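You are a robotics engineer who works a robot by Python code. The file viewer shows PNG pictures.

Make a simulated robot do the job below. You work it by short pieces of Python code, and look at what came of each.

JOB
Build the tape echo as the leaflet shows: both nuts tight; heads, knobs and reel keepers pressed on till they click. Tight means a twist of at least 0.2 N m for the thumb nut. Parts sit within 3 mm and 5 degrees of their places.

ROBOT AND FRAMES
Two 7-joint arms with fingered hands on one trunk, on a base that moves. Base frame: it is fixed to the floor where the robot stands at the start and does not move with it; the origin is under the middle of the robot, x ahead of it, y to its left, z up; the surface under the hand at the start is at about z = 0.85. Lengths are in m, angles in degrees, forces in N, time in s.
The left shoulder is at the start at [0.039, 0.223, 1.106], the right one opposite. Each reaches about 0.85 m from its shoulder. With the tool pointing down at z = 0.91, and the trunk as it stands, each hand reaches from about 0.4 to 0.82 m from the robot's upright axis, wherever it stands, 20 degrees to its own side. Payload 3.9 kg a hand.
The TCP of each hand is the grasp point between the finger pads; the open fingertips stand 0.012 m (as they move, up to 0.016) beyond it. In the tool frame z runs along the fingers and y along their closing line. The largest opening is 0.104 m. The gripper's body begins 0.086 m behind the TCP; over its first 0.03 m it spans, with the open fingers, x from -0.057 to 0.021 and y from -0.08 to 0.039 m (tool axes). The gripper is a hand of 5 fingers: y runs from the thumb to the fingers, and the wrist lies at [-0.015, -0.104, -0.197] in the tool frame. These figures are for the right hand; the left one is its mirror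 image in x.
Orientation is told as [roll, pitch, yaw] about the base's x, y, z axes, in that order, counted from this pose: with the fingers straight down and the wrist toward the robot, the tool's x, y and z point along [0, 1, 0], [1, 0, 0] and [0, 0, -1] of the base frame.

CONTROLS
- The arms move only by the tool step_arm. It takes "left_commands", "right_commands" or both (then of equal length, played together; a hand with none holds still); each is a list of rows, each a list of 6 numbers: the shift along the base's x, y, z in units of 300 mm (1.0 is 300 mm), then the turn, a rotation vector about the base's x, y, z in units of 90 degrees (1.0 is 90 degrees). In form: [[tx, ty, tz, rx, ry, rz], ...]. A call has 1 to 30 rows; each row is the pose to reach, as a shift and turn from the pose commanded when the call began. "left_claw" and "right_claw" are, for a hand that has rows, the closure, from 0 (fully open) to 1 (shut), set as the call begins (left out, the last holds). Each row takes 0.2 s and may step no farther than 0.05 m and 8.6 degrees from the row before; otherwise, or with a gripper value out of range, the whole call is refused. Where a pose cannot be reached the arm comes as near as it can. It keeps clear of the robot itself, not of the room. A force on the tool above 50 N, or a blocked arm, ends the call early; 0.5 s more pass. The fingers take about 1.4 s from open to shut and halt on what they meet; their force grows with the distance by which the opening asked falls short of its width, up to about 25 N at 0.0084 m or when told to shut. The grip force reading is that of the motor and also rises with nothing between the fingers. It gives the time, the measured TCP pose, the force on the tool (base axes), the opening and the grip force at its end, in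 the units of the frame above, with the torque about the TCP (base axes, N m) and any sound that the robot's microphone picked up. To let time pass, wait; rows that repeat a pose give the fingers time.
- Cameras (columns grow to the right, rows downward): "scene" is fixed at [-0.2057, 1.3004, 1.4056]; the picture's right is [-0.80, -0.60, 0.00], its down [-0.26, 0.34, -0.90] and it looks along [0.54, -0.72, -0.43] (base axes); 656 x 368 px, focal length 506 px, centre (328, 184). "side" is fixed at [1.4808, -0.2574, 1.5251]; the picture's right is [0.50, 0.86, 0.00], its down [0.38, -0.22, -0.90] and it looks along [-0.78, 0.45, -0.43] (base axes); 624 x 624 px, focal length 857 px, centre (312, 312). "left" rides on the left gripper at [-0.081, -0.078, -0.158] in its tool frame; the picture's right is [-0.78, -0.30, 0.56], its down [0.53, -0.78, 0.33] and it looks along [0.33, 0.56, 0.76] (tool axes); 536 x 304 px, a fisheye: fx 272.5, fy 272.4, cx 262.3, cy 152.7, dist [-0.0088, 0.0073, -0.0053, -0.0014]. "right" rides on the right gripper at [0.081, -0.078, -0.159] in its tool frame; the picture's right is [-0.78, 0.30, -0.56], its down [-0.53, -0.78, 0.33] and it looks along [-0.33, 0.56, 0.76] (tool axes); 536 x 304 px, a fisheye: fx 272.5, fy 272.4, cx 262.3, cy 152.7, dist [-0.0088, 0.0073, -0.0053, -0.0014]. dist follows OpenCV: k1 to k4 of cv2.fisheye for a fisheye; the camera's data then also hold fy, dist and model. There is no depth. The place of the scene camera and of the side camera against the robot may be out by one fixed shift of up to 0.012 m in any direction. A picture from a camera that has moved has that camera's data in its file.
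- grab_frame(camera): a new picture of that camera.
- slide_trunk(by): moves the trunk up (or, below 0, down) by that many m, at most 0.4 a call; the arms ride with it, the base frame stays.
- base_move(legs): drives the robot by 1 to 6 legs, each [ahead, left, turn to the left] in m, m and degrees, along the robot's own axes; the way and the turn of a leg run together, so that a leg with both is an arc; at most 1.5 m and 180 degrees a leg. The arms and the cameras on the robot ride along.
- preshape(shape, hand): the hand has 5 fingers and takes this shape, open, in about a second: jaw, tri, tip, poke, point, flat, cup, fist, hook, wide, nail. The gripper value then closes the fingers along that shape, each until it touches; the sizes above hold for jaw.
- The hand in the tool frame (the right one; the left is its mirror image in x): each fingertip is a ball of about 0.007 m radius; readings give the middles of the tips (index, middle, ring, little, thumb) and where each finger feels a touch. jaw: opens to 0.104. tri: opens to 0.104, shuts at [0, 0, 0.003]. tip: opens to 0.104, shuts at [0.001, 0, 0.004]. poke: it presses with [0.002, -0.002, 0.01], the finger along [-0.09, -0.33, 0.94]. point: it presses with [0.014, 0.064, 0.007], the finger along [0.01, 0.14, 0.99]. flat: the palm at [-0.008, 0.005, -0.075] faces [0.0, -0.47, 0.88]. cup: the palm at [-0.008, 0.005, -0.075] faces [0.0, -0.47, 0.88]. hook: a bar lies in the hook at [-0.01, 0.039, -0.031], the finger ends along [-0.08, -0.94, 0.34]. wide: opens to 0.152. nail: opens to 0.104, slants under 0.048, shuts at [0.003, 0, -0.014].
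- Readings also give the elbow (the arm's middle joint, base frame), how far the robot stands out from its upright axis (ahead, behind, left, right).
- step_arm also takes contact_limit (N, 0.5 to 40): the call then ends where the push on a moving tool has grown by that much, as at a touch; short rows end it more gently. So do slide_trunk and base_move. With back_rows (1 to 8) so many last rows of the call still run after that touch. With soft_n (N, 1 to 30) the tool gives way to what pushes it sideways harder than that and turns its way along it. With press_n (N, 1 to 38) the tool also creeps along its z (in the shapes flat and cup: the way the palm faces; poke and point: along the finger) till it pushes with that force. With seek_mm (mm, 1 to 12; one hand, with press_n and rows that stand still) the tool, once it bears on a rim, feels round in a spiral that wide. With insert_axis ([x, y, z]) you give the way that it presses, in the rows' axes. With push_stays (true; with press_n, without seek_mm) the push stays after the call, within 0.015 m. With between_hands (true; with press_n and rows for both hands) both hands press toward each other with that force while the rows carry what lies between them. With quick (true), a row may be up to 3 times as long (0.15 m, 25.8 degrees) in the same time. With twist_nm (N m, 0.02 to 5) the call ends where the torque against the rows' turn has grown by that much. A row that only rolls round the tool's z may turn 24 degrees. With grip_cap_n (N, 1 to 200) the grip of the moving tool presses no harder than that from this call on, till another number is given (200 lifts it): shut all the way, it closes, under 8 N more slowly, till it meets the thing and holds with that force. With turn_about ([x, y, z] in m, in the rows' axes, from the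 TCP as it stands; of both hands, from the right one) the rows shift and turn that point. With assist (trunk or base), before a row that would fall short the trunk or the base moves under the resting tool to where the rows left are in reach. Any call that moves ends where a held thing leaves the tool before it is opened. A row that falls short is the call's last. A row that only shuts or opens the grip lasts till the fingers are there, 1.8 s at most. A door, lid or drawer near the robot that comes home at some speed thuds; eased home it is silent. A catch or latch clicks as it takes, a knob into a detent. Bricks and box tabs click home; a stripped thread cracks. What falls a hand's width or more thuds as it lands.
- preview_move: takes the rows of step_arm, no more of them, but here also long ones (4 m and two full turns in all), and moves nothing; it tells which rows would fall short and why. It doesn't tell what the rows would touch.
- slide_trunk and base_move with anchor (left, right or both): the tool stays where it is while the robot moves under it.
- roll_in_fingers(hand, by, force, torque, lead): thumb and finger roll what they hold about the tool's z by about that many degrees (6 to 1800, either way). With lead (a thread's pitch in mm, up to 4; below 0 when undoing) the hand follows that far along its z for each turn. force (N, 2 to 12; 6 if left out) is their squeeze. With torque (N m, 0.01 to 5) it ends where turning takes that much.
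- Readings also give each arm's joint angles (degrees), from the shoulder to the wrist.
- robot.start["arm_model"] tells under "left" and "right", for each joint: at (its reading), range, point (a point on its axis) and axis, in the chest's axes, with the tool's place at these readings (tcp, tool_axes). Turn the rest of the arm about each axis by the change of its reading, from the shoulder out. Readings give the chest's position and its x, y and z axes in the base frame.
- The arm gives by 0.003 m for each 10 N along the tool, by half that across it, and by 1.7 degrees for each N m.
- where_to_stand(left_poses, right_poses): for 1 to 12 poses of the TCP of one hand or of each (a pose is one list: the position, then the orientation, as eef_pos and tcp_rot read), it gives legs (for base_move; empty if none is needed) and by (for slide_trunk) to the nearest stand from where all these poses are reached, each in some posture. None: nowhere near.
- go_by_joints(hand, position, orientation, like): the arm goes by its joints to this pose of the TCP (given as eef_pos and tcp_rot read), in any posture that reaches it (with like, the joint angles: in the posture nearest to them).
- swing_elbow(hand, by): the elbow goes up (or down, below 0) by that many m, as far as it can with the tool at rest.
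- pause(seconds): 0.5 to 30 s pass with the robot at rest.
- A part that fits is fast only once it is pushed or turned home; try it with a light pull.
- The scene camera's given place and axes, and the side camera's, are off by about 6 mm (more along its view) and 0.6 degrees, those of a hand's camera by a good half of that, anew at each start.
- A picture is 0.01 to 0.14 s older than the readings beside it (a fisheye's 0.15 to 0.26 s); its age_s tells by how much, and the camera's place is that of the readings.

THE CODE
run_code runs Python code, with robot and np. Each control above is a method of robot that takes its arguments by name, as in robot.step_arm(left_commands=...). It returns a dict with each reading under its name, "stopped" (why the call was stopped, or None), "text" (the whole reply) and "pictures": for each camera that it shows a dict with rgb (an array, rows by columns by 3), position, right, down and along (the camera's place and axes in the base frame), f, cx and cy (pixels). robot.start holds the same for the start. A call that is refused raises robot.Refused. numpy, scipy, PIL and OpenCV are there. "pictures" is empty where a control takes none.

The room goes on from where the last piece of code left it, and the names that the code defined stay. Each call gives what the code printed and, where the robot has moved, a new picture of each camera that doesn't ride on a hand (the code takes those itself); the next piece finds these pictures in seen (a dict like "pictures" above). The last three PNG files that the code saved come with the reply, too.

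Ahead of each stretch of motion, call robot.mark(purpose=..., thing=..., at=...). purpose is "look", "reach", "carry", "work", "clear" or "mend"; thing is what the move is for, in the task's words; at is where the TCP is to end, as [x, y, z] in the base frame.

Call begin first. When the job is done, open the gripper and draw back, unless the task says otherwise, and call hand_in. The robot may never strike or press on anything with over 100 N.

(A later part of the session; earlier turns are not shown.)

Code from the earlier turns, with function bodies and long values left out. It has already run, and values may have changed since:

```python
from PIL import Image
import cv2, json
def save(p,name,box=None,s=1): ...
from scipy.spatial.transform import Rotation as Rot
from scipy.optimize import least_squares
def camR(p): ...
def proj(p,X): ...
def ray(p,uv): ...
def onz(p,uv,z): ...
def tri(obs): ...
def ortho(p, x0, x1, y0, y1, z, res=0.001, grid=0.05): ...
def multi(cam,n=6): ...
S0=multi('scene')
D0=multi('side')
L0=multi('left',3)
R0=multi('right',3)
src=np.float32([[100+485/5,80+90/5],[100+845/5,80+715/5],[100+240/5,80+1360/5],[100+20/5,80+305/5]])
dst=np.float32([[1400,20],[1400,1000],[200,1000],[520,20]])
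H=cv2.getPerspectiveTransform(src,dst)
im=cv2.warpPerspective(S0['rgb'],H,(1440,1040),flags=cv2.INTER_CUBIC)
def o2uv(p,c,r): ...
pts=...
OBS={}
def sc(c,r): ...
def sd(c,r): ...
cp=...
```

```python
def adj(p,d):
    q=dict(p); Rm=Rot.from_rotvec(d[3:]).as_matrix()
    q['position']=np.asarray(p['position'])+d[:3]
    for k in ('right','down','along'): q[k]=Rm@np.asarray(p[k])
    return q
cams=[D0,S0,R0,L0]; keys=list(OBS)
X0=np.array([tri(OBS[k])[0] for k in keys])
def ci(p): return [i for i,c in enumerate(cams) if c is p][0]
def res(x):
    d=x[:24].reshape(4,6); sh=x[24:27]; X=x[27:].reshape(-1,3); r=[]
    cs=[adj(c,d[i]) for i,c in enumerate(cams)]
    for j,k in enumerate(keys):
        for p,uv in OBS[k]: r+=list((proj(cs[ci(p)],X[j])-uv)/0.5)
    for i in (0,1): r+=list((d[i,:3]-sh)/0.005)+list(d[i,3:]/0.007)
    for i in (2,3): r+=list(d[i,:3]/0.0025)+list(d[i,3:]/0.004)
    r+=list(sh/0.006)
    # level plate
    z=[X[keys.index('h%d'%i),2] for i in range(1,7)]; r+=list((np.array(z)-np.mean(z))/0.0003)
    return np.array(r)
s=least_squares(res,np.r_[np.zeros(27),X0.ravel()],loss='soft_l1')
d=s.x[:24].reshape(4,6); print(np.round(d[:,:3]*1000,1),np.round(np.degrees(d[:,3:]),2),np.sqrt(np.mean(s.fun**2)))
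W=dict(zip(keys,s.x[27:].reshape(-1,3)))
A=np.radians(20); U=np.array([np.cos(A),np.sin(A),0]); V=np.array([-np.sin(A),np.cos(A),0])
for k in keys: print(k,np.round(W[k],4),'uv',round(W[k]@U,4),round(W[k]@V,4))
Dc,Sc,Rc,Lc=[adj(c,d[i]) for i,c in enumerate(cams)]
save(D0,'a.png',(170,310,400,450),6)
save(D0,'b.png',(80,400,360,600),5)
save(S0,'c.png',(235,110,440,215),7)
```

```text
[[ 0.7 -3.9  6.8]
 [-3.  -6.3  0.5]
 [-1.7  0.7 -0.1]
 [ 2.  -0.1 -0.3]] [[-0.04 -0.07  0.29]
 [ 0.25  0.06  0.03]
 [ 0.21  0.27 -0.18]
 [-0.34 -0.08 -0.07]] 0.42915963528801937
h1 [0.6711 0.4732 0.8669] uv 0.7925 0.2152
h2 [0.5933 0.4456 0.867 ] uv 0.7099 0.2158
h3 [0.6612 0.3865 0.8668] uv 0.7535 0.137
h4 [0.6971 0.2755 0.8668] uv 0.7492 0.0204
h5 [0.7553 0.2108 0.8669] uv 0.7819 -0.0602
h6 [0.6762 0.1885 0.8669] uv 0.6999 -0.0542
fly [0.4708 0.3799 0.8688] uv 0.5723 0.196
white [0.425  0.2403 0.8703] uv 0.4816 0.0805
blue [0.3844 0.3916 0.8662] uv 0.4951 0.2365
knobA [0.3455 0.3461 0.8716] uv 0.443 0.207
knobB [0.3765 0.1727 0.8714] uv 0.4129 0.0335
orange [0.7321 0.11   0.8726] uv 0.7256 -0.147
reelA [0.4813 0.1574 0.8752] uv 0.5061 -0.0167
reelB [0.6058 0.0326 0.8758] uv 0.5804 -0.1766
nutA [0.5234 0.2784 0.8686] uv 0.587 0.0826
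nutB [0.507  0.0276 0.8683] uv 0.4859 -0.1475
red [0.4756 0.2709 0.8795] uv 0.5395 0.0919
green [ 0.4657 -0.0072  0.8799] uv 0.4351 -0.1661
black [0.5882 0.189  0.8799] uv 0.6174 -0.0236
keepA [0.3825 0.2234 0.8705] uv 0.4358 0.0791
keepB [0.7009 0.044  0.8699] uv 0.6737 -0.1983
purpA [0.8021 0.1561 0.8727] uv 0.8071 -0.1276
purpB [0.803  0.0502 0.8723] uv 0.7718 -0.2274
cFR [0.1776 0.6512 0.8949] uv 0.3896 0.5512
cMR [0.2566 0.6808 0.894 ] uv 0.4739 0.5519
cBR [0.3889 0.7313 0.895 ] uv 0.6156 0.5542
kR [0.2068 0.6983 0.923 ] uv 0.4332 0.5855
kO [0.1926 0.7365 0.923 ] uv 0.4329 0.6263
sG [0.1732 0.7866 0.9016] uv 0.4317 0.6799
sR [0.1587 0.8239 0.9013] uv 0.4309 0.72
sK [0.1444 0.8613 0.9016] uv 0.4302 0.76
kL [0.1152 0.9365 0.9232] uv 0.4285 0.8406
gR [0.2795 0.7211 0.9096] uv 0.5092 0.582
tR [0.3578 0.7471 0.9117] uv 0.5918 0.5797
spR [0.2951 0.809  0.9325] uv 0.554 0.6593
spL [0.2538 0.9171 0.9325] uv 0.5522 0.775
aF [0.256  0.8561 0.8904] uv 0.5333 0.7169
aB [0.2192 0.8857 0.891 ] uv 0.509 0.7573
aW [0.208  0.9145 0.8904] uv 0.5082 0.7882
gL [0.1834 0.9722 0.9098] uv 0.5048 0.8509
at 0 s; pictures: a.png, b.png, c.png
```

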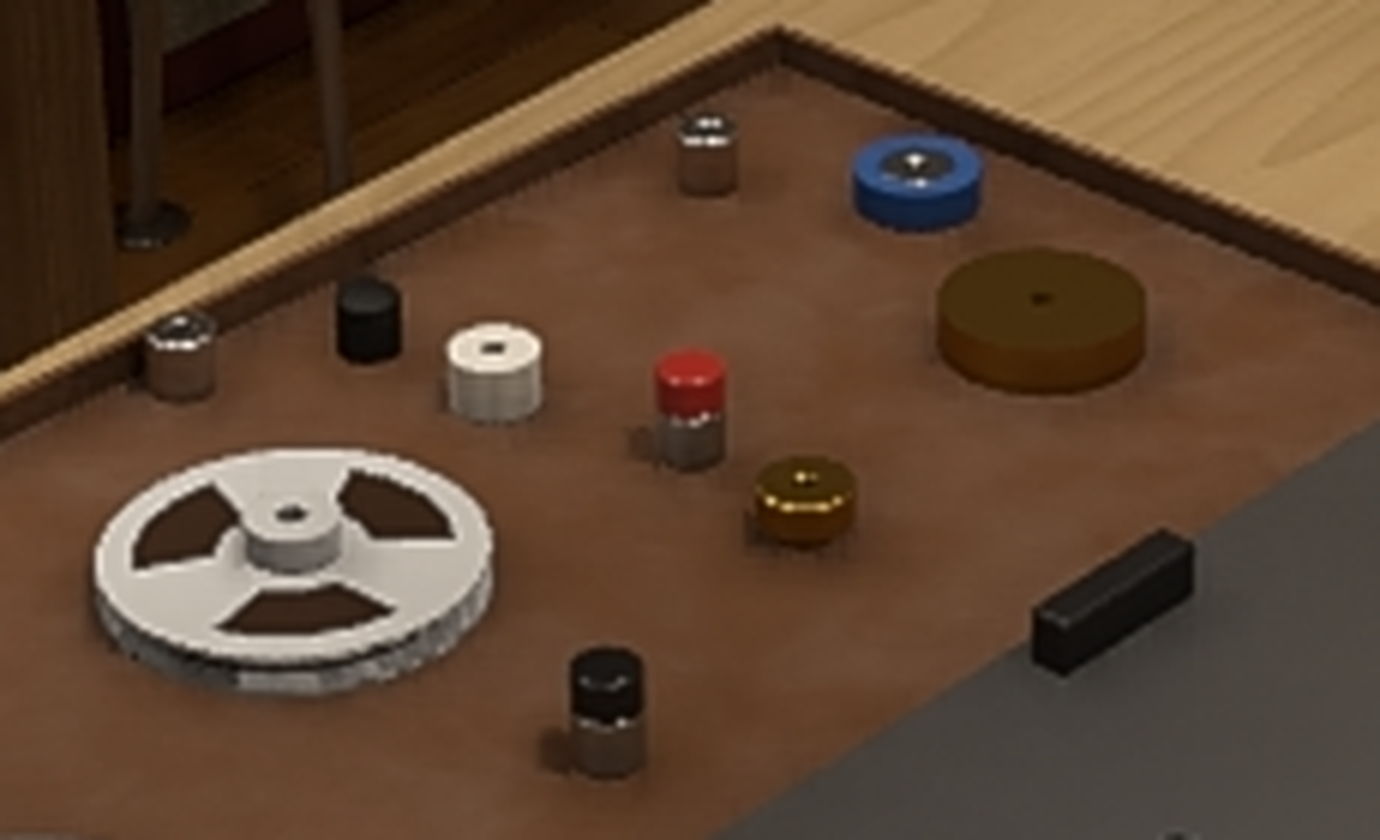

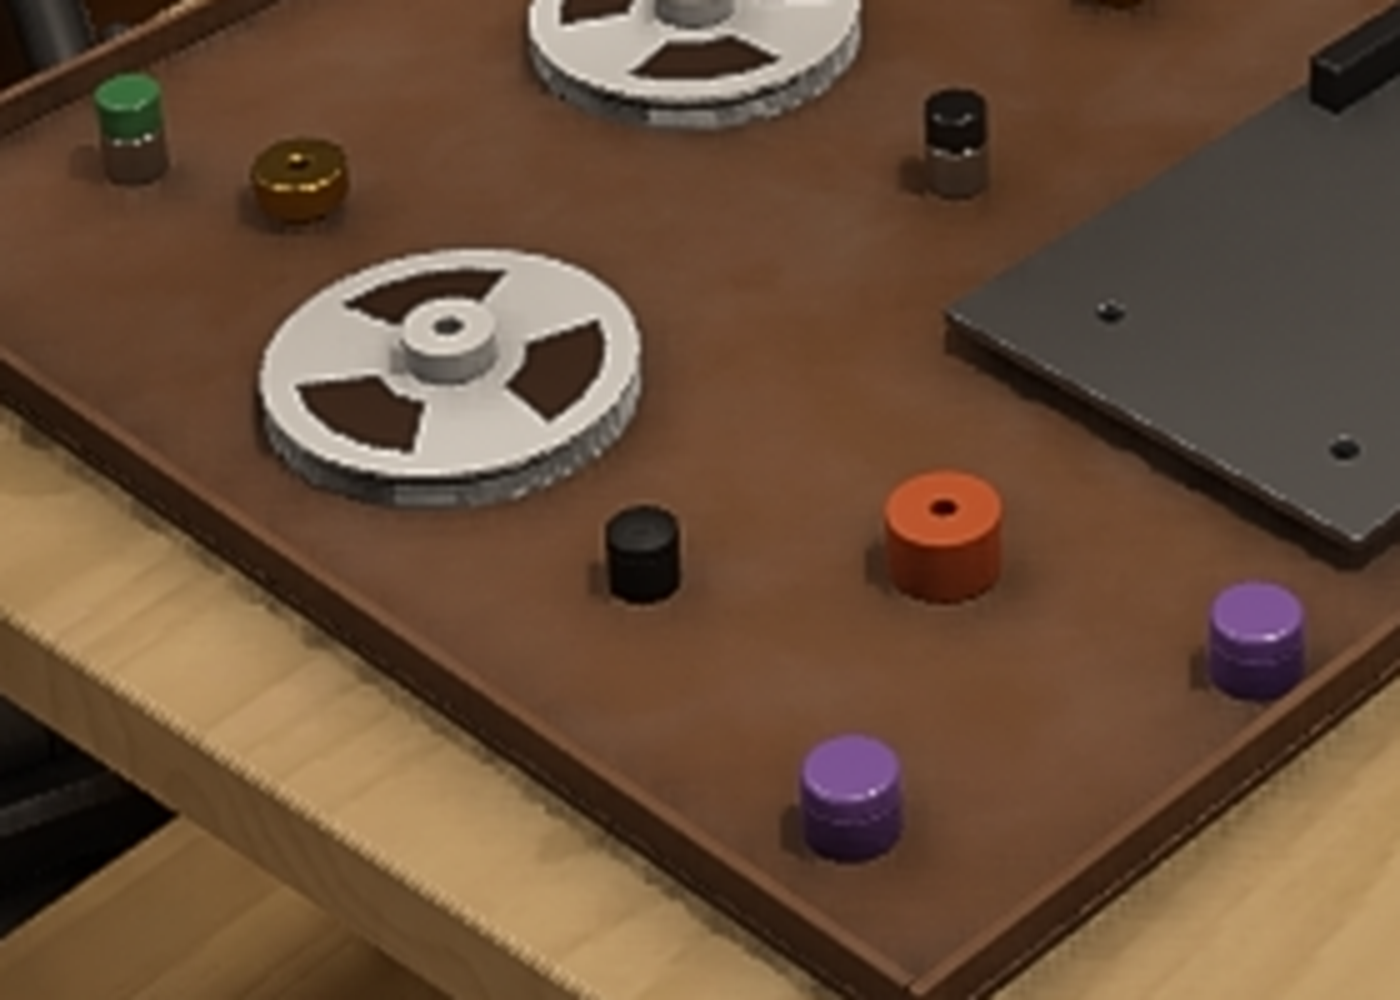

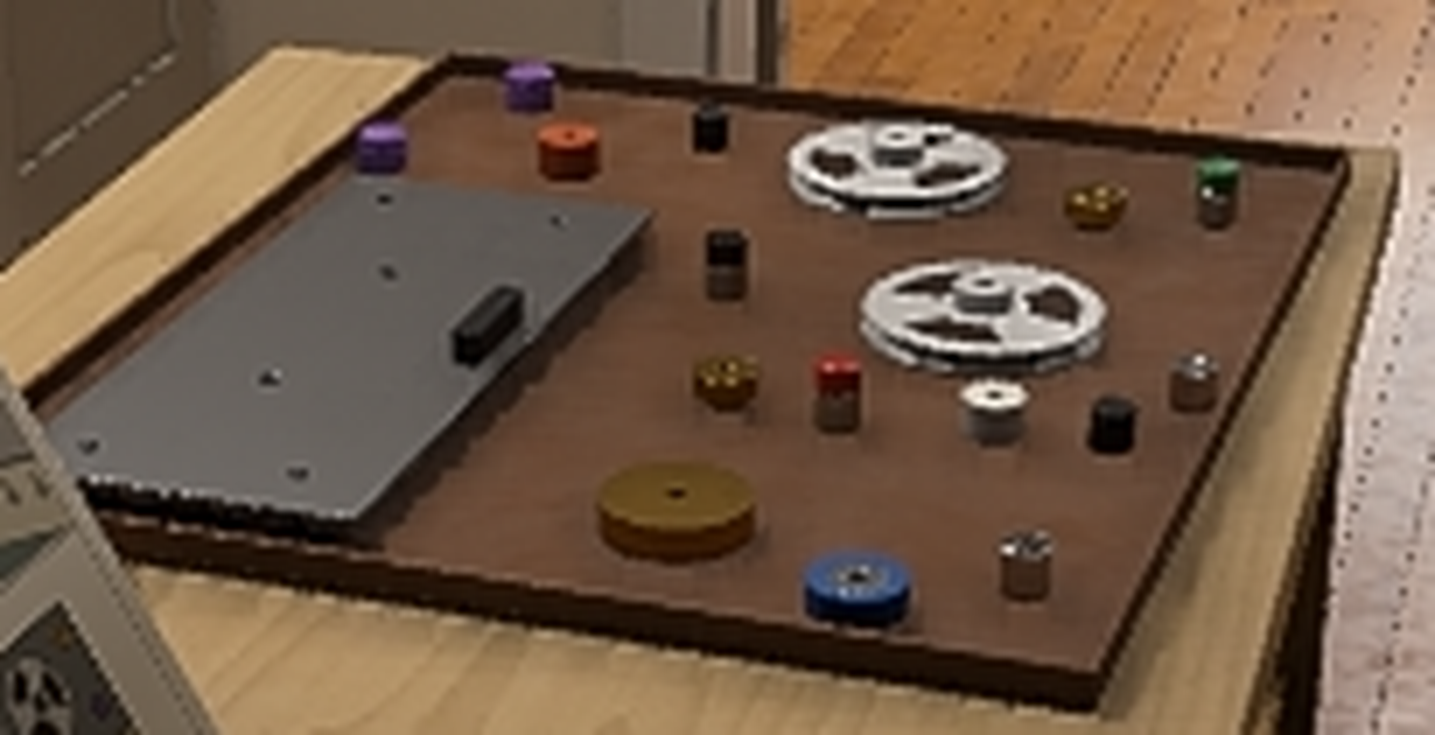

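```python
def uvz(X): X=np.asarray(X); return np.array([X@U,X@V,X[2]])
def xyz(u,v,z): return u*U+v*V+np.array([0,0,z])
for nm,px in dict(kbFoot=(288,300),kbFoot2=(322,300),kb3=(225,345),cab=(272,308),cab2=(190,335),wall=(450,180),bin=(490,172),tableleg=(497,205),wood=(180,380)).items():
    print(nm,np.round(uvz(onz(Dc,px,0)),2))
# pillar edge
for a,b in (((72,0),(553,0)),):
    o1=Sc['position'][:2]; d1=ray(Sc,(110,184))[:2]; o2=Dc['position'][:2]; d2=ray(Dc,(543,110))[:2]
    t=np.linalg.solve(np.c_[d1,-d2],o2-o1); print('pillar',np.round(uvz(np.r_[o1+t[0]*d1,0]),3))
print('table', [np.round(uvz(onz(Dc,p,0.85)),3) for p in ((0,462),(380,263),(483,209),(530,220),(624,370),(370,624))])
print('table', [np.round(uvz(onz(Sc,p,0.85)),3) for p in ((434,132),(376,360),(275,117))])
print('base', [np.round(uvz(onz(Sc,p,0.25)),3) for p in ((443,345),(470,315),(520,305))], [np.round(uvz(onz(Rc,p,0.25)),3) for p in ((100,280),(50,300),(145,300))])
# leaflet
X,e=tri([(Sc,(100+845/5,80+715/5)),(Dc,(458,336))]); print('leaf BR',uvz(X),e)
X,e=tri([(Sc,(100+485/5,80+90/5)),(Dc,(554,211))]); print('leaf TR',uvz(X),e)
save(D0,'a.png',(60,0,360,270),4)
save(S0,'b.png',(340,0,656,368),3)
```

```text
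kbFoot [-0.88  1.69  0.  ]
kbFoot2 [-0.77  1.78  0.  ]
kb3 [-0.8   1.24  0.  ]
cab [-0.88  1.59  0.  ]
cab2 [-0.96  1.21  0.  ]
wall [-1.26  3.59  0.  ]
bin [-1.16  3.89  0.  ]
tableleg [-0.82  3.36  0.  ]
wood [-0.73  0.95  0.  ]
pillar [0.465 1.05  0.   ]
table [array([ 0.375, -0.296,  0.85 ]), array([0.358, 0.594, 0.85 ]), array([0.349, 1.03 , 0.85 ]), array([0.473, 1.032, 0.85 ]), array([0.918, 0.483, 0.85 ]), array([ 0.924, -0.206,  0.85 ])]
table [array([ 0.37 , -0.286,  0.85 ]), array([0.343, 0.733, 0.85 ]), array([ 0.921, -0.283,  0.85 ])]
base [array([0.257, 0.011, 0.25 ]), array([ 0.182, -0.161,  0.25 ]), array([ 0.016, -0.266,  0.25 ])] [array([0.275, 0.021, 0.25 ]), array([0.166, 0.206, 0.25 ]), array([ 0.22, -0.15,  0.25])]
leaf BR [0.65181114 0.41134513 0.85147987] [array([-1.1,  0.2]), array([-1.4, -0.2])]
leaf TR [0.80306573 0.39557758 1.11494364] [array([-0.8, -0.1]), array([-1.1,  0.1])]
at 0 s; pictures: a.png, b.png
```

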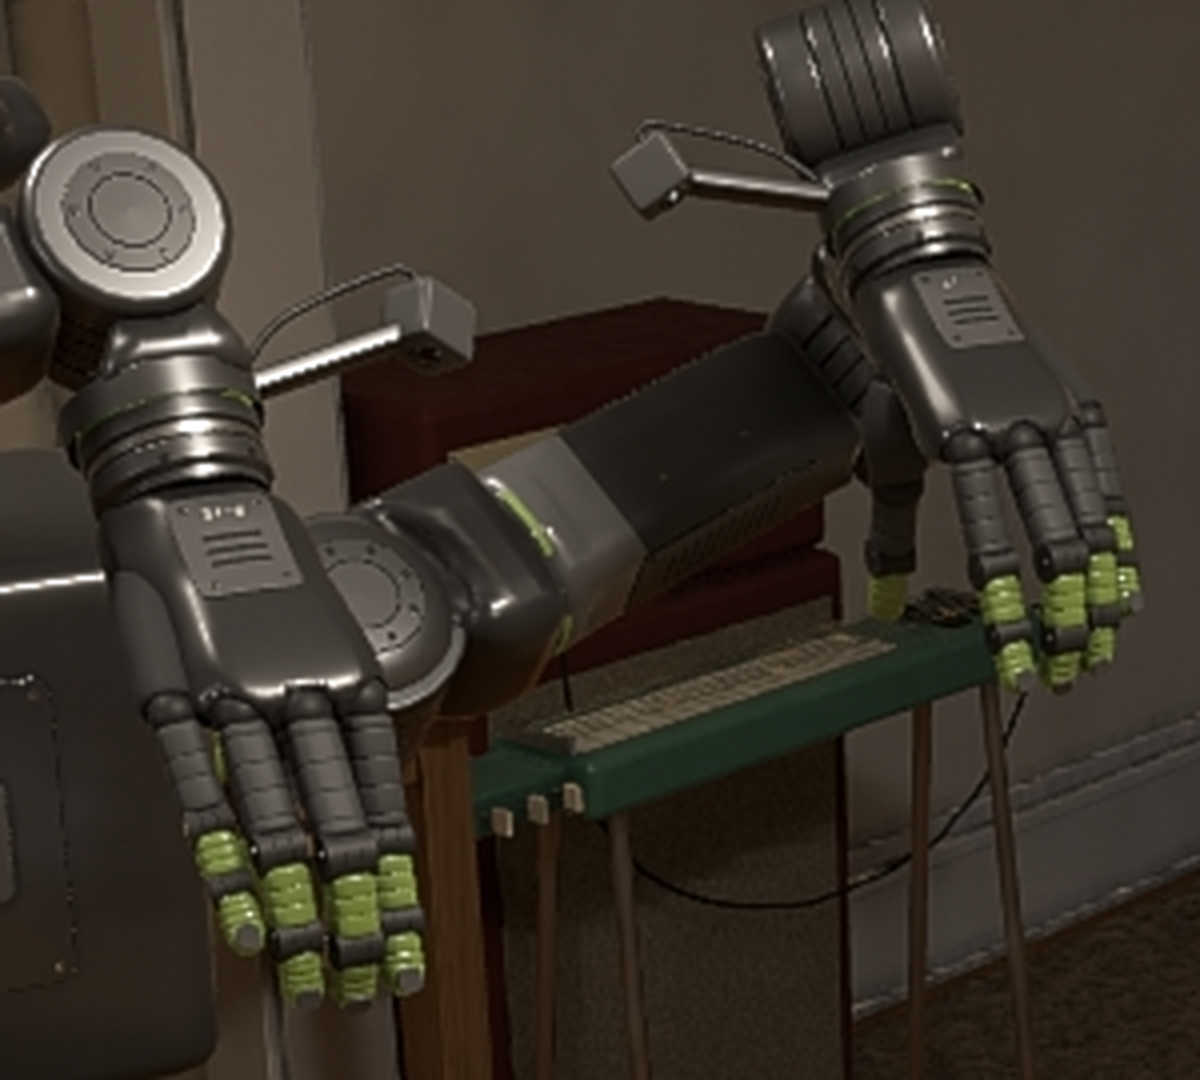

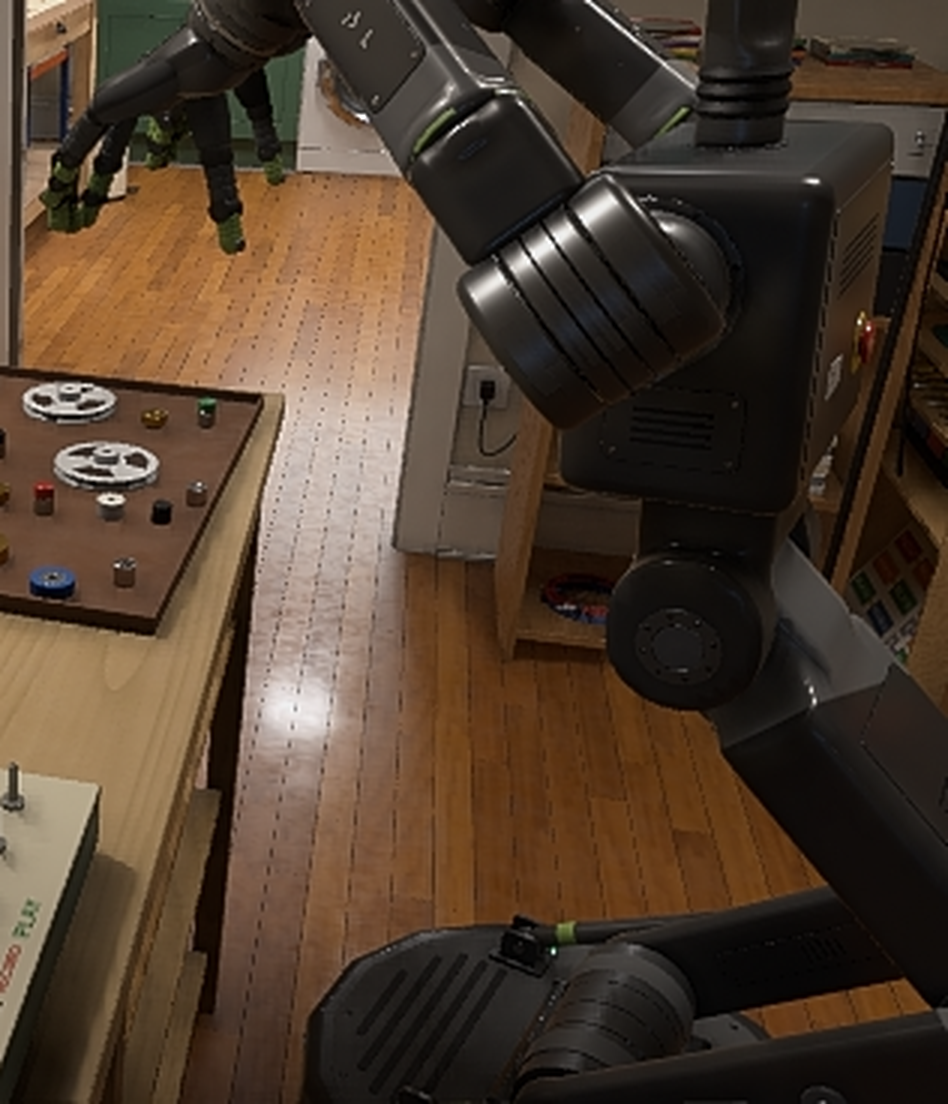

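```python
AM=robot.start['arm_model']
B0=np.array([[0,1,0],[1,0,0],[0,0,-1.]]).T
def Rof(rpy): return Rot.from_euler('xyz',rpy,degrees=True).as_matrix()@B0
def rpyof(Rm): return Rot.from_matrix(Rm@B0.T).as_euler('xyz',degrees=True)
def fk(h,q):
    m=AM[h]; Rm=np.eye(3); t=np.zeros(3); P=[]
    for a,p,dq in zip(m['axis'],m['point'],np.radians(np.array(q)-m['at'])):
        a=np.array(a)/np.linalg.norm(a); p=np.array(p); P.append(Rm@p+t)
        Ri=Rot.from_rotvec(a*dq).as_matrix(); t=Rm@(p-Ri@p)+t; Rm=Rm@Ri
    return Rm@np.array(m['tcp'])+t, Rm@np.array(m['tool_axes']).T, P
CH=np.array(robot.start['chest axes']).T; CP=np.array(robot.start['chest position'])
def ik(h,stand,pos,rpy,q0):
    su,sv,hd=stand; Rb=Rot.from_euler('z',hd,degrees=True).as_matrix(); o=xyz(su,sv,0)
    p=CH.T@(Rb.T@(np.array(pos)-o)-CP); Rt=CH.T@Rb.T@Rof(rpy)
    rg=np.array(AM[h]['range']); mid=rg.mean(1); hw=(rg[:,1]-rg[:,0])/2
    def f(q):
        a,b,P=fk(h,q)
        return np.r_[(a-p)*1000,Rot.from_matrix(b@Rt.T).as_rotvec()*200,0.5*((q-mid)/hw)**3]
    s=least_squares(f,np.clip(q0,rg[:,0]+3,rg[:,1]-3),bounds=(rg[:,0]+2,rg[:,1]-2),max_nfev=60)
    el=Rb@(CH@fk(h,s.x)[2][3]+CP)+o
    return s.x,np.linalg.norm(s.fun[:6]),el
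W['handle']=xyz(0.682,0.083,0.875); W['tL']=xyz(0.588,0.858,0.912)
def pose(k,yaw,dz=0): return list(np.round(W[k]+[0,0,dz],3))+[0,0,yaw]
for ks in ((('white',-15),('aW',65)),(('white',-15),('fly',0),('blue',0),('aW',65),('aF',40),('handle',17.5)),(('reelB',-25),('spR',40)),(('nutB',-25),('tL',60)),(('purpB',-10),('gR',50))):
    r=robot.where_to_stand(right_poses=[[float(a) for a in pose(k,y,-0.008)] for k,y in ks]); print(ks,r['text'])
q0=AM['right']['at']
for st in ((0,0.55,20),(0.02,0.6,20),(0.02,0.55,30)):
    print(st)
    for k,y in (('white',-10),('fly',5),('blue',5),('handle',17.5),('reelA',-10),('reelB',-20),('nutA',0),('nutB',-25),('green',-25),('black',-10),('aW',65),('aF',45),('tR',30),('tL',65),('gL',65),('kL',65),('kR',40)):
        q,e,el=ik('right',st,W[k]-[0,0,0.008],[0,0,y],q0); print('  ',k,y,np.round(q),round(e,1),np.round(uvz(el),2))
```

```text
(('white', -15), ('aW', 65)) legs: [[-0.15, 0.6, 0.0]]
by: -0.1
(('white', -15), ('fly', 0), ('blue', 0), ('aW', 65), ('aF', 40), ('handle', 17.5)) legs: [[-0.15, 0.525, 0.0], [0.0, 0.0, 30.0]]
by: -0.1
(('reelB', -25), ('spR', 40)) legs: [[-0.075, 0.45, 0.0], [0.0, 0.0, 30.0]]
by: 0.0
(('nutB', -25), ('tL', 60)) legs: [[-0.075, 0.45, 0.0], [0.0, 0.0, 60.0]]
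by: -0.1
(('purpB', -10), ('gR', 50)) legs: [[0.0, 0.225, 0.0], [0.0, 0.0, 60.0]]
by: 0.0
(0, 0.55, 20)
   white -10 [  75.   81.  -76.  107. -128.   66. -116.] 0.0 [0.1  0.01 1.09]
   fly 5 [  88.   61.  -88.   97. -126.   64. -121.] 0.0 [0.21 0.05 1.08]
   blue 5 [  86.   67.  -89.  117. -132.   71. -108.] 0.0 [0.18 0.03 1.08]
   handle 17.5 [  96.   49. -102.   51.  -90.   44. -170.] 11.0 [0.27 0.09 1.11]
   reelA -10 [  81.   81.  -80.   88. -118.   57. -134.] 0.0 [0.11 0.01 1.09]
   reelB -20 [  91.   54.  -94.   21.  -90.   46. -170.] 8.5 [0.24 0.07 1.09]
   nutA 0 [  90.   66.  -91.   82. -118.   56. -134.] 0.0 [0.19 0.04 1.09]
   nutB -25 [  87.   80.  -89.   66. -111.   52. -140.] 0.0 [0.12 0.01 1.1 ]
   green -25 [  61.   88.  -61.   72. -111.   53. -143.] 0.0 [0.07 0.   1.1 ]
   black -10 [  93.   60.  -92.   56. -108.   53. -146.] 0.0 [0.22 0.05 1.1 ]
   aW 65 [  97.  -12.  -97.   64. -108.   53. -140.] 0.0 [0.35 0.42 1.11]
   aF 45 [  99.   -4. -100.   75. -117.   61. -116.] 0.0 [0.36 0.37 1.12]
   tR 30 [ 103.   12. -101.   82. -116.   64. -111.] 0.0 [0.36 0.28 1.14]
   tL 65 [  93.  -21.  -90.   41. -107.   46. -156.] 43.6 [0.34 0.46 1.09]
   gL 65 [  94.  -21.  -90.   54. -113.   56. -144.] 12.7 [0.34 0.46 1.1 ]
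   kL 65 [ 102.  -20.  -96.   70. -111.   60. -127.] 0.0 [0.34 0.46 1.14]
   kR 40 [ 109.   19. -102.  116. -120.   72.  -94.] 0.0 [0.35 0.24 1.17]
(0.02, 0.6, 20)
   white -10 [  61.   87.  -62.  105. -124.   60. -123.] 0.0 [0.09 0.05 1.1 ]
   fly 5 [  87.   69.  -88.   98. -123.   60. -127.] 0.0 [0.2  0.08 1.09]
   blue 5 [  79.   76.  -81.  118. -130.   67. -115.] 0.0 [0.15 0.06 1.08]
   handle 17.5 [  98.   54. -105.   55.  -90.   41. -170.] 22.2 [0.26 0.12 1.11]
   reelA -10 [  75.   84.  -74.   83. -112.   53. -144.] 0.0 [0.11 0.05 1.09]
   reelB -20 [  90.   59.  -95.   23.  -90.   42. -170.] 27.1 [0.24 0.11 1.09]
   nutA 0 [  88.   71.  -88.   80. -114.   53. -142.] 0.0 [0.18 0.07 1.09]
   nutB -25 [  85.   80.  -86.   55. -104.   49. -153.] 0.0 [0.14 0.06 1.09]
   green -25 [  67.   87.  -67.   61. -103.   50. -156.] 0.0 [0.09 0.05 1.1 ]
   black -10 [  91.   62.  -90.   50. -103.   51. -156.] 0.0 [0.23 0.1  1.09]
   aW 65 [  99.   -2. -100.   81. -112.   53. -132.] 0.0 [0.38 0.41 1.12]
   aF 45 [ 101.    5. -101.   89. -119.   62. -111.] 0.0 [0.39 0.37 1.13]
   tR 30 [ 103.   22. -101.   92. -118.   65. -110.] 0.0 [0.37 0.27 1.14]
   tL 65 [  95.  -21.  -90.   40. -103.   53. -160.] 4.8 [0.36 0.51 1.1 ]
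   gL 65 [ 100.  -13.  -97.   67. -109.   56. -136.] 0.0 [0.37 0.47 1.13]
   kL 65 [ 104.  -10.  -97.   86. -113.   61. -119.] 0.0 [0.37 0.46 1.15]
   kR 40 [ 107.   29. -101.  126. -122.   73.  -95.] 0.0 [0.35 0.24 1.16]
(0.02, 0.55, 30)
   white -10 [  99.  102. -102.  117. -128.   64. -115.] 0.0 [0.1  0.01 1.1 ]
   fly 5 [  77.   81.  -78.  110. -128.   65. -117.] 0.0 [0.22 0.03 1.09]
   blue 5 [  61.   86.  -65.  128. -134.   72. -105.] 0.0 [0.19 0.02 1.09]
   handle 17.5 [  86.   70.  -84.   66.  -98.   49. -169.] 0.0 [0.28 0.06 1.09]
   reelA -10 [  87.  101.  -91.   98. -116.   53. -132.] 0.0 [0.11 0.01 1.11]
   reelB -20 [  88.   78.  -89.   40.  -95.   48. -165.] 0.0 [0.24 0.04 1.1 ]
   nutA 0 [  68.   86.  -69.   95. -120.   56. -131.] 0.0 [0.19 0.02 1.09]
   nutB -25 [ 107.  100. -107.   76. -113.   52. -140.] 0.0 [0.12 0.01 1.09]
   green -25 [ 101.  108. -100.   80. -111.   53. -146.] 0.0 [0.07 0.01 1.1 ]
   black -10 [  83.   82.  -82.   72. -113.   54. -141.] 0.0 [0.22 0.03 1.09]
   aW 65 [ 100.    1. -100.   81. -114.   56. -125.] 0.0 [0.42 0.41 1.13]
   aF 45 [ 102.    9. -103.   90. -120.   66. -104.] 0.0 [0.42 0.36 1.14]
   tR 30 [ 104.   27. -102.   97. -120.   70. -102.] 0.0 [0.41 0.26 1.15]
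   tL 65 [  96.  -18.  -94.   36. -101.   54. -156.] 0.0 [0.38 0.51 1.11]
   gL 65 [ 100.  -10.  -98.   66. -110.   57. -130.] 0.0 [0.4  0.47 1.13]
   kL 65 [ 104.   -8.  -98.   83. -114.   63. -114.] 0.0 [0.4  0.46 1.15]
   kR 40 [ 110.   29. -104.  128. -122.   78.  -85.] 0.0 [0.4  0.25 1.18]
at 0 s; pictures: scene, side
```

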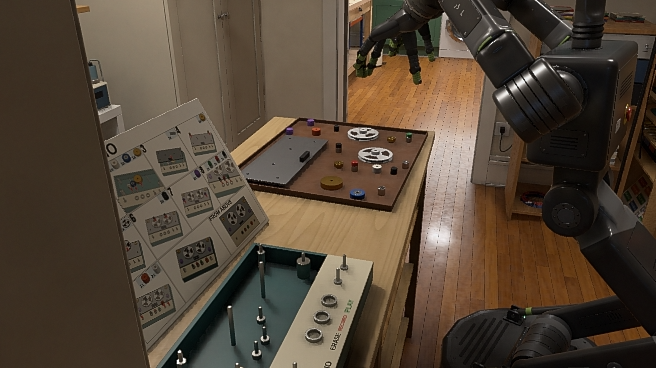

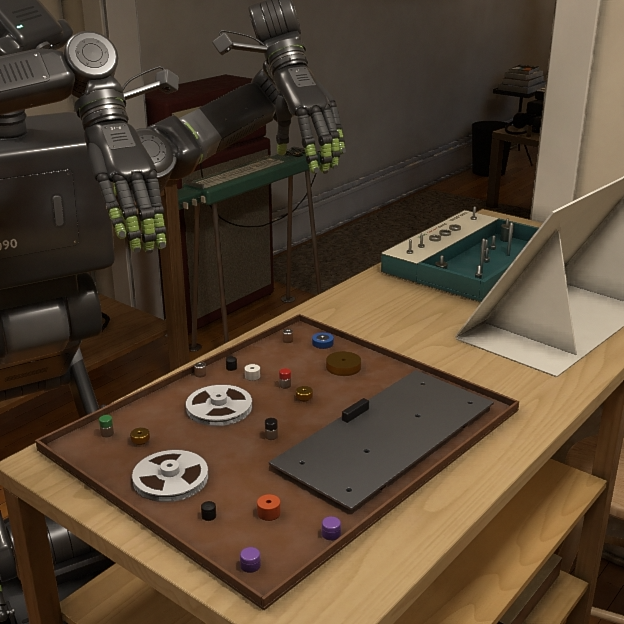

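```python
LOG=[]; LAST=dict(robot.start)
def note(r,show=True):
    global LAST
    LAST={**LAST,**{k:v for k,v in r.items() if k!='pictures'}}; LOG.append({k:v for k,v in r.items() if k!='pictures'})
    return r
def fl(a): return [float(x) for x in a]
robot.mark(purpose='reach',thing='white pulley',at=fl(W['white']-[0,0,0.008]))
r=note(robot.preshape(shape='tri',hand='right'))
print(r['text'])
p=multi('right',2); save(p,'a.png',s=2)
save(multi('side',3),'b.png',(60,60,220,270),5)
```

```text
clock: 0.9
left_eef_pos: [0.3063, 0.3909, 1.1573]
left_tcp_rot: [0.0, 0.1, -0.1]
left_ft_force: [0.3, -0.2, 0.2]
left_wrist_torque: [-0.02, 0.01, 0.01]
left_grip_width: 0.1035
left_gripper_force: 0.0
left_shape: jaw
left_fingertips: [[-0.0062, 0.0587, 0.0027], [0.0115, 0.0588, 0.0046], [0.0282, 0.0595, -0.0002], [0.0442, 0.0574, -0.0197], [0.0001, -0.0594, 0.0028]]
left_joint angles: [49.9, 108.5, 0.8, 120.3, 110.0, -87.7, 28.9]
left_elbow: [-0.0195, 0.5322, 1.1931]
right_eef_pos: [0.4282, 0.0803, 1.1334]
right_tcp_rot: [-0.1, 0.1, 0.0]
right_ft_force: [0.4, -0.1, 0.2]
right_wrist_torque: [0.0, 0.0, 0.01]
right_grip_width: 0.1019
right_gripper_force: 0.0
right_shape: tri
right_fingertips: [[0.0079, 0.0576, 0.003], [-0.0088, 0.0597, 0.0041], [-0.0244, -0.0071, -0.0499], [-0.0355, -0.0089, -0.0545], [0.0002, -0.0591, 0.0016]]
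right_joint angles: [128.5, 5.9, -83.6, 93.1, -93.9, 96.2, -93.2]
right_elbow: [0.3129, -0.2374, 1.2845]
trunk travel left (down, up): [-0.225, 0.166]
robot x, y, heading: [-0.0028, -0.0004, -0.0]
stands out: [0.505, 0.405, 0.612, 0.288]
chest position: [-0.0011, 0.0025, 1.1105]
chest axes: [[0.995, -0.0002, -0.1002], [0.0, 1.0, -0.0022], [0.1002, 0.0022, 0.995]]
at 1 s; pictures: scene, side, a.png, b.png
```

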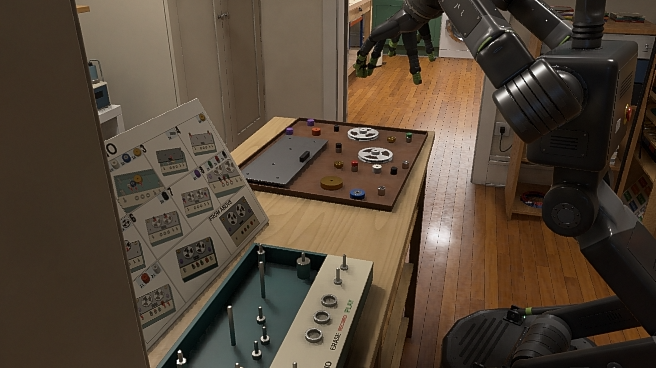

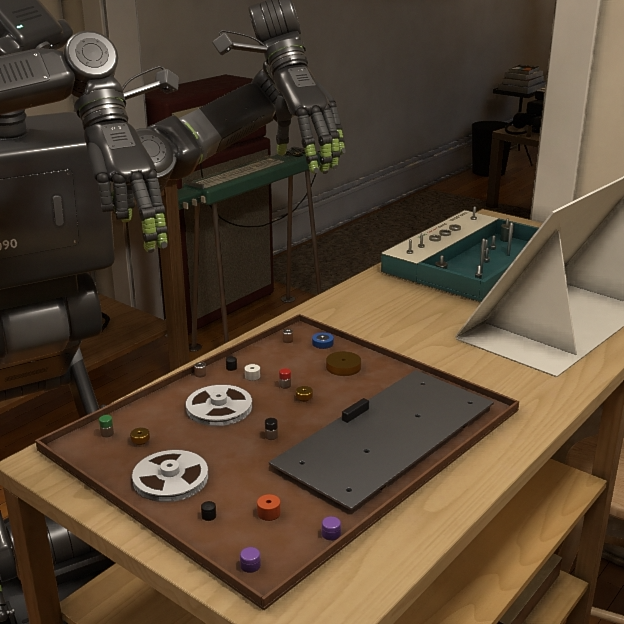

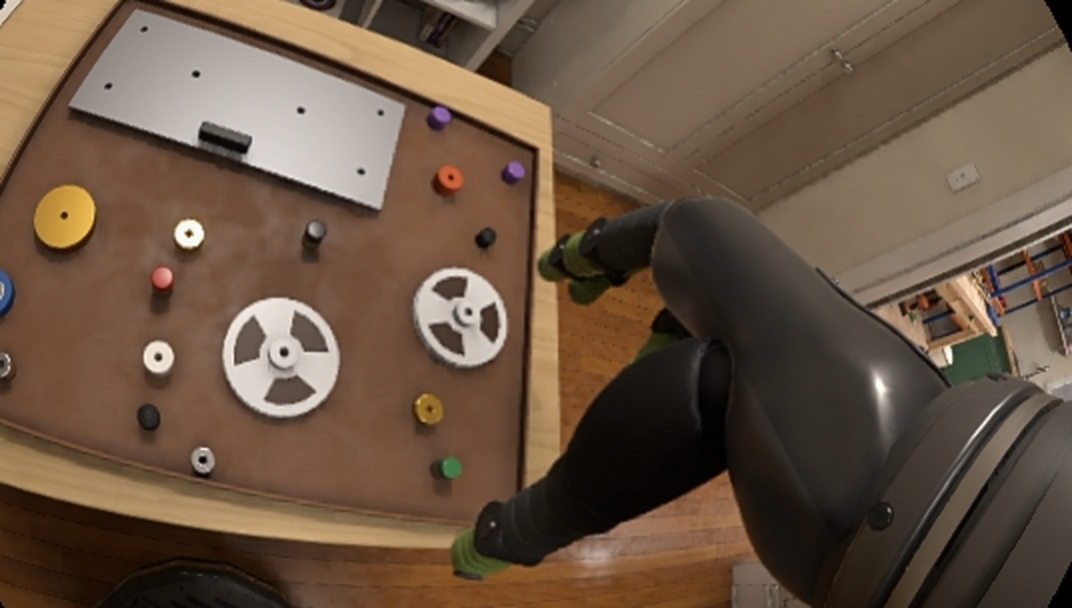

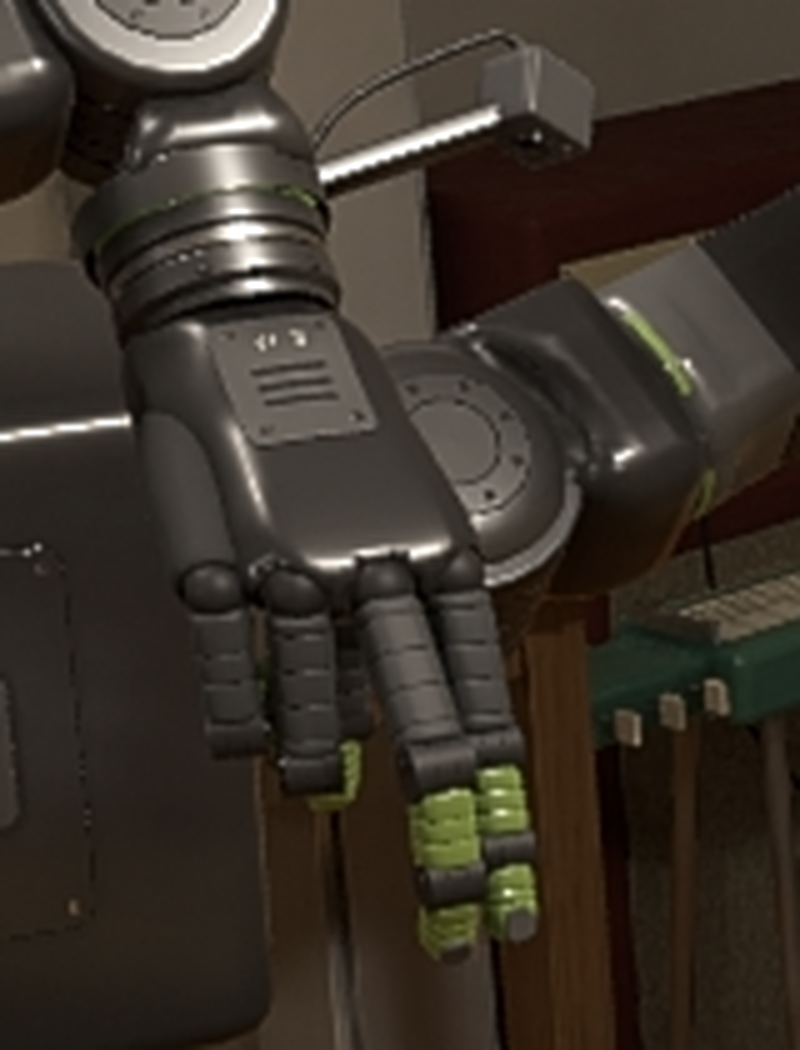

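```python
def cur(h='right'): return np.array(LAST[h+'_eef_pos'],float),Rof(LAST[h+'_tcp_rot'])
def mkrows(p0,R0_,vias,R1=None,vmax=0.045,wmax=7.5,rspan=(0,1),blend=0.06,nmin=2):
    P=[np.array(p0,float)]+[np.array(v,float) for v in vias]
    path=[P[0]]
    for i in range(1,len(P)-1):
        a,b,c=P[i-1],P[i],P[i+1]; la=np.linalg.norm(b-a); lc=np.linalg.norm(c-b)
        ra=min(blend,la*0.5); rc=min(blend,lc*0.5); s0=b+(a-b)/la*ra; s1=b+(c-b)/lc*rc
        for t in np.linspace(0,1,15): path.append((1-t)**2*s0+2*t*(1-t)*b+t*t*s1)
    path.append(P[-1]); path=np.array(path)
    L=np.r_[0,np.cumsum(np.linalg.norm(np.diff(path,axis=0),axis=1)+1e-9)]
    rv=Rot.from_matrix(R1@R0_.T).as_rotvec() if R1 is not None else np.zeros(3)
    for n in range(nmin,31):
        t=np.arange(0,n+1)/n
        ramp=min(0.5,3/n); vv=np.minimum(1,np.minimum((np.arange(n)+0.5)/n,1-(np.arange(n)+0.5)/n)/ramp)
        s=np.r_[0,np.cumsum(vv)]; s/=s[-1]
        X=np.stack([np.interp(s*L[-1],L,path[:,k]) for k in range(3)],1)
        w=np.clip((s-rspan[0])/(rspan[1]-rspan[0]),0,1)
        if np.linalg.norm(np.diff(X,axis=0),axis=1).max()<=vmax and np.degrees(np.linalg.norm(rv))*np.diff(w).max()<=wmax: break
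    return [fl(np.r_[(X[i]-P[0])/0.3,rv*w[i]/(np.pi/2)]) for i in range(1,n+1)]
def brief(r,h='right'):
    print('t',r.get('clock'),'stopped:',r['stopped'],'| pos',r[h+'_eef_pos'],'rot',r[h+'_tcp_rot'],'F',r[h+'_ft_force'],'T',r[h+'_wrist_torque'],'w',r[h+'_grip_width'],'g',r[h+'_gripper_force'])
    known=set(robot.start)
    ex={k:v for k,v in r.items() if k not in known}
    if ex: print('   extra',ex)
    for ln in r['text'].split('\n'):
        if ln.split(':')[0] not in r and ln.strip(): print('   >',ln)
def claw(w): return float(np.clip(1-w/0.104,0,1))
def go(vias,rpy=None,w=None,h='right',preview=False,hold=0,mk={},**kw):
    p0,R0_=cur(h)
    if np.ndim(vias)==1: vias=[vias]
    rows=mkrows(p0,R0_,vias,Rof(rpy) if rpy is not None else None,**mk); rows+= [rows[-1]]*hold
    if preview:
        t=robot.preview_move(**{h+'_commands':rows})['text']; print(len(rows),'rows;',t); return t
    a={h+'_commands':rows}
    if w is not None: a[h+'_claw']=claw(w)
    r=note(robot.step_arm(**a,**kw)); brief(r,h); return r
PICS=[]
def snap(cam='right',n=3,tag=''):
    p=multi(cam,n); p['tag']=tag; p['cam']=cam; p['state']=dict(LAST); PICS.append(p); return p
for p,c in ((R0,'right'),(L0,'left')): p['tag']='start'; p['cam']=c; p['state']=dict(robot.start); PICS.append(p)
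tg=np.r_[W['white'][:2],0.915]
go([tg+[0,-0.02,0.08],tg],[0,0,-5],preview=True)
```

```text
10 rows; right hand would fall short: row 9, 10 (row 9: joint 2 at its end (1 is at the shoulder); short by 0.005 m and 0.0 degrees; no clear posture reaches the last pose from here; it does with the base 0.071 m ahead and 0.071 to the left; it does with the tool turned by [11.0, 10.0, 0.0] degrees about the base axes; with assist the robot looks for a place from which the rows are in reach)
right fingertips at the last pose, as now bent (base frame): [[0.484, 0.242, 0.913], [0.483, 0.225, 0.912], [0.416, 0.215, 0.966], [0.413, 0.204, 0.972], [0.366, 0.244, 0.914]]
at 1 s; pictures: scene, side
```

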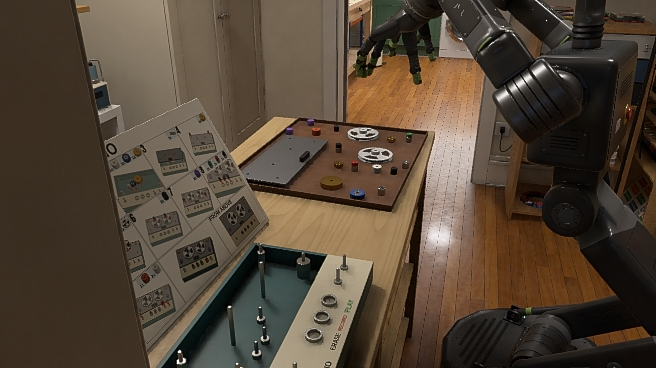

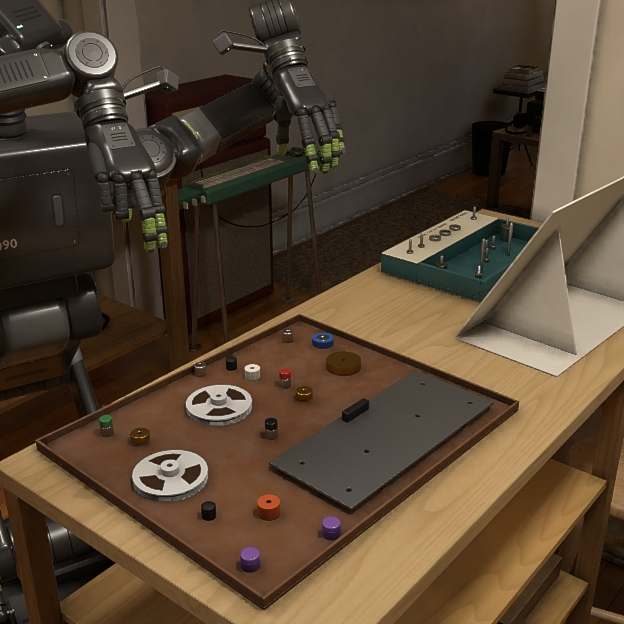

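```python
def reach(st,k,yaws,dz=-0.008):
    out=[]
    for y in yaws:
        q,e,el=ik('right',st,W[k]+[0,0,dz],[0,0,y],[95,40,-95,85,-115,58,-130])
        rg=np.array(AM['right']['range']); m=np.minimum(q-rg[:,0],rg[:,1]-q).min()
        out.append('%4d'%(m if e<0.5 else -e))
    return ' '.join(out)
for st in ((0.02,0.55,30),(0.02,0.55,40),(0.02,0.5,40)):
    print(st); ys=(-45,-30,-15,0,15,30); print('%8s'%'',' '.join('%4d'%y for y in ys))
    for k in ('white','fly','blue','handle','nutB','reelB','green','knobA','orange','keepB'): print('%8s'%k,reach(st,k,ys))
    ys=(20,35,50,65,80,95); print('%8s'%'',' '.join('%4d'%y for y in ys))
    for k in ('aW','aF','tL','tR','spL','gL','kL','kR','sR'): print('%8s'%k,reach(st,k,ys,0))
```

```text
(0.02, 0.55, 30)
          -45  -30  -15    0   15   30
   white   27   26   26   28   25   -8
     fly   20   27   32   33   35   19
    blue   13   18   16   15   16   19
  handle   37   39   42   31    7  -29
    nutB   46   42   17  -18  -55  -87
   reelB   39   23   -4  -38  -74 -106
   green   41   39   11  -26  -63   30
   knobA    9    8    7    7    9   13
  orange  -48  -43  -46  -64  -92 -122
   keepB  -41  -38  -46  -70  -99 -129
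           20   35   50   65   80   95
      aW   11   16   20   24   24   -6
      aF   23   28   33   36   19  -14
      tL  -25  -10    2    4  -13  -47
      tR   39   45   45   22   -7  -47
     spL   13   18   22   25   11  -24
      gL   -7    4    9   12   14  -11
      kL   -1    5   10   14   17   14
      kR   19   16   16   17   20    6
      sR   20   25   30   35   37   18
(0.02, 0.55, 40)
          -45  -30  -15    0   15   30
   white   23   22   22   25   22  -15
     fly   16   26   27   27   29   22
    blue    9   11    9    9   11   14
  handle   33   37   41   32    8  -29
    nutB   35   33   12  -25  -61   36
   reelB   44   24   -5  -41  -76 -108
   green   27   25    4  -34  -70   36
   knobA    5    2   -1    2    5    9
  orange  -33  -30  -35  -58  -88 -120
   keepB  -29  -28  -40  -67  -98 -128
           20   35   50   65   80   95
      aW   23   28   33   37   33    7
      aF   31   40   42   44   27    0
      tL    8   14   19   22    6  -29
      tR   35   36   37   27    3  -37
     spL   26   31   36   39   21   -9
      gL   12   17   22   26   28    5
      kL   11   16   21   26   29   24
      kR   11    9    8    9   12   12
      sR   23   31   28   27   29   26
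(0.02, 0.5, 40)
          -45  -30  -15    0   15   30
   white   18   16   16   17   21    6
     fly   14   20   24   24   25   28
    blue    7   10    8    6    7   10
  handle   29   35   38   41   19  -11
    nutB   33   30   28   -5  -43  -75
   reelB   49   40   15  -20  -57  -90
   green   24   22   21  -16  -53   27
   knobA    3   -4  -12  -14   -7    3
  orange  -12   -7  -11  -35  -67 -101
   keepB   -5   -2  -14  -44  -77 -109
           20   35   50   65   80   95
      aW   14   19   24   28   31    5
      aF   27   32   37   41   28    2
      tL  -18   -4    6    9   -5  -38
      tR   35   42   42   32    8  -30
     spL   17   22   27   30   19  -12
      gL    0    7   12   16   19   -3
      kL    2    8   13   17   21   20
      kR   19   16   14   15   17   18
      sR   21   27   32   36   37   27
at 1 s; pictures: none, as the robot has not moved
```

```python
def basepose(): return np.array(LAST['robot x, y, heading'],float)
x,y,hd=basepose(); tgt=xyz(0.012,0.56,0)
dl=Rot.from_euler('z',-35,degrees=True).apply(tgt-[x,y,0]); print(dl)
robot.mark(purpose='reach',thing='white pulley (stand between tray and case)',at=fl(tgt+Rot.from_euler('z',35,degrees=True).apply([0.431,0.081,1.133])))
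r=note(robot.base_move(legs=[[0,0,float(35-hd)],[float(dl[0]),float(dl[1]),0]]))
print(r['text']); print(uvz(np.r_[basepose()[:2],0]))
R1=snap('right',4,'stand'); L1=snap('left',4,'stand')
save(R1,'a.png',s=2.5); save(L1,'b.png',s=2.5)
```

```text
[0.15905283 0.53653428 0.        ]
clock: 6.6
left_eef_pos: [-0.1568, 1.0237, 1.1561]
left_tcp_rot: [-0.2, 0.0, 35.6]
left_ft_force: [-1.1, -0.2, 0.0]
left_wrist_torque: [0.0, -0.04, 0.02]
left_grip_width: 0.1035
left_gripper_force: 0.0
left_shape: jaw
left_fingertips: [[-0.0062, 0.0587, 0.0027], [0.0115, 0.0588, 0.0046], [0.0282, 0.0595, -0.0002], [0.0442, 0.0574, -0.0197], [0.0001, -0.0594, 0.0028]]
left_joint angles: [50.0, 108.5, 0.8, 120.3, 109.9, -87.8, 28.9]
left_elbow: [-0.5022, 0.9443, 1.196]
right_eef_pos: [0.1239, 0.8411, 1.1329]
right_tcp_rot: [-0.3, 0.0, 35.7]
right_ft_force: [-0.5, 0.1, -1.2]
right_wrist_torque: [-0.02, -0.02, 0.01]
right_grip_width: 0.1019
right_gripper_force: 0.0
right_shape: tri
right_fingertips: [[0.0079, 0.0576, 0.003], [-0.0088, 0.0597, 0.0041], [-0.025, -0.0073, -0.0549], [-0.0361, -0.0084, -0.0619], [0.0002, -0.0606, 0.0015]]
right_joint angles: [128.4, 5.8, -83.6, 93.1, -93.9, 96.2, -93.2]
right_elbow: [0.2131, 0.5099, 1.2817]
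trunk travel left (down, up): [-0.225, 0.166]
robot x, y, heading: [-0.1766, 0.5235, 35.5]
stands out: [0.505, 0.405, 0.613, 0.288]
chest position: [-0.1816, 0.5278, 1.1095]
chest axes: [[0.8094, 0.5786, -0.1004], [-0.5818, 0.8133, -0.0027], [0.0801, 0.0606, 0.9949]]
[0.01309783 0.55232984 0.        ]
at 7 s; pictures: scene, side, a.png, b.png
```

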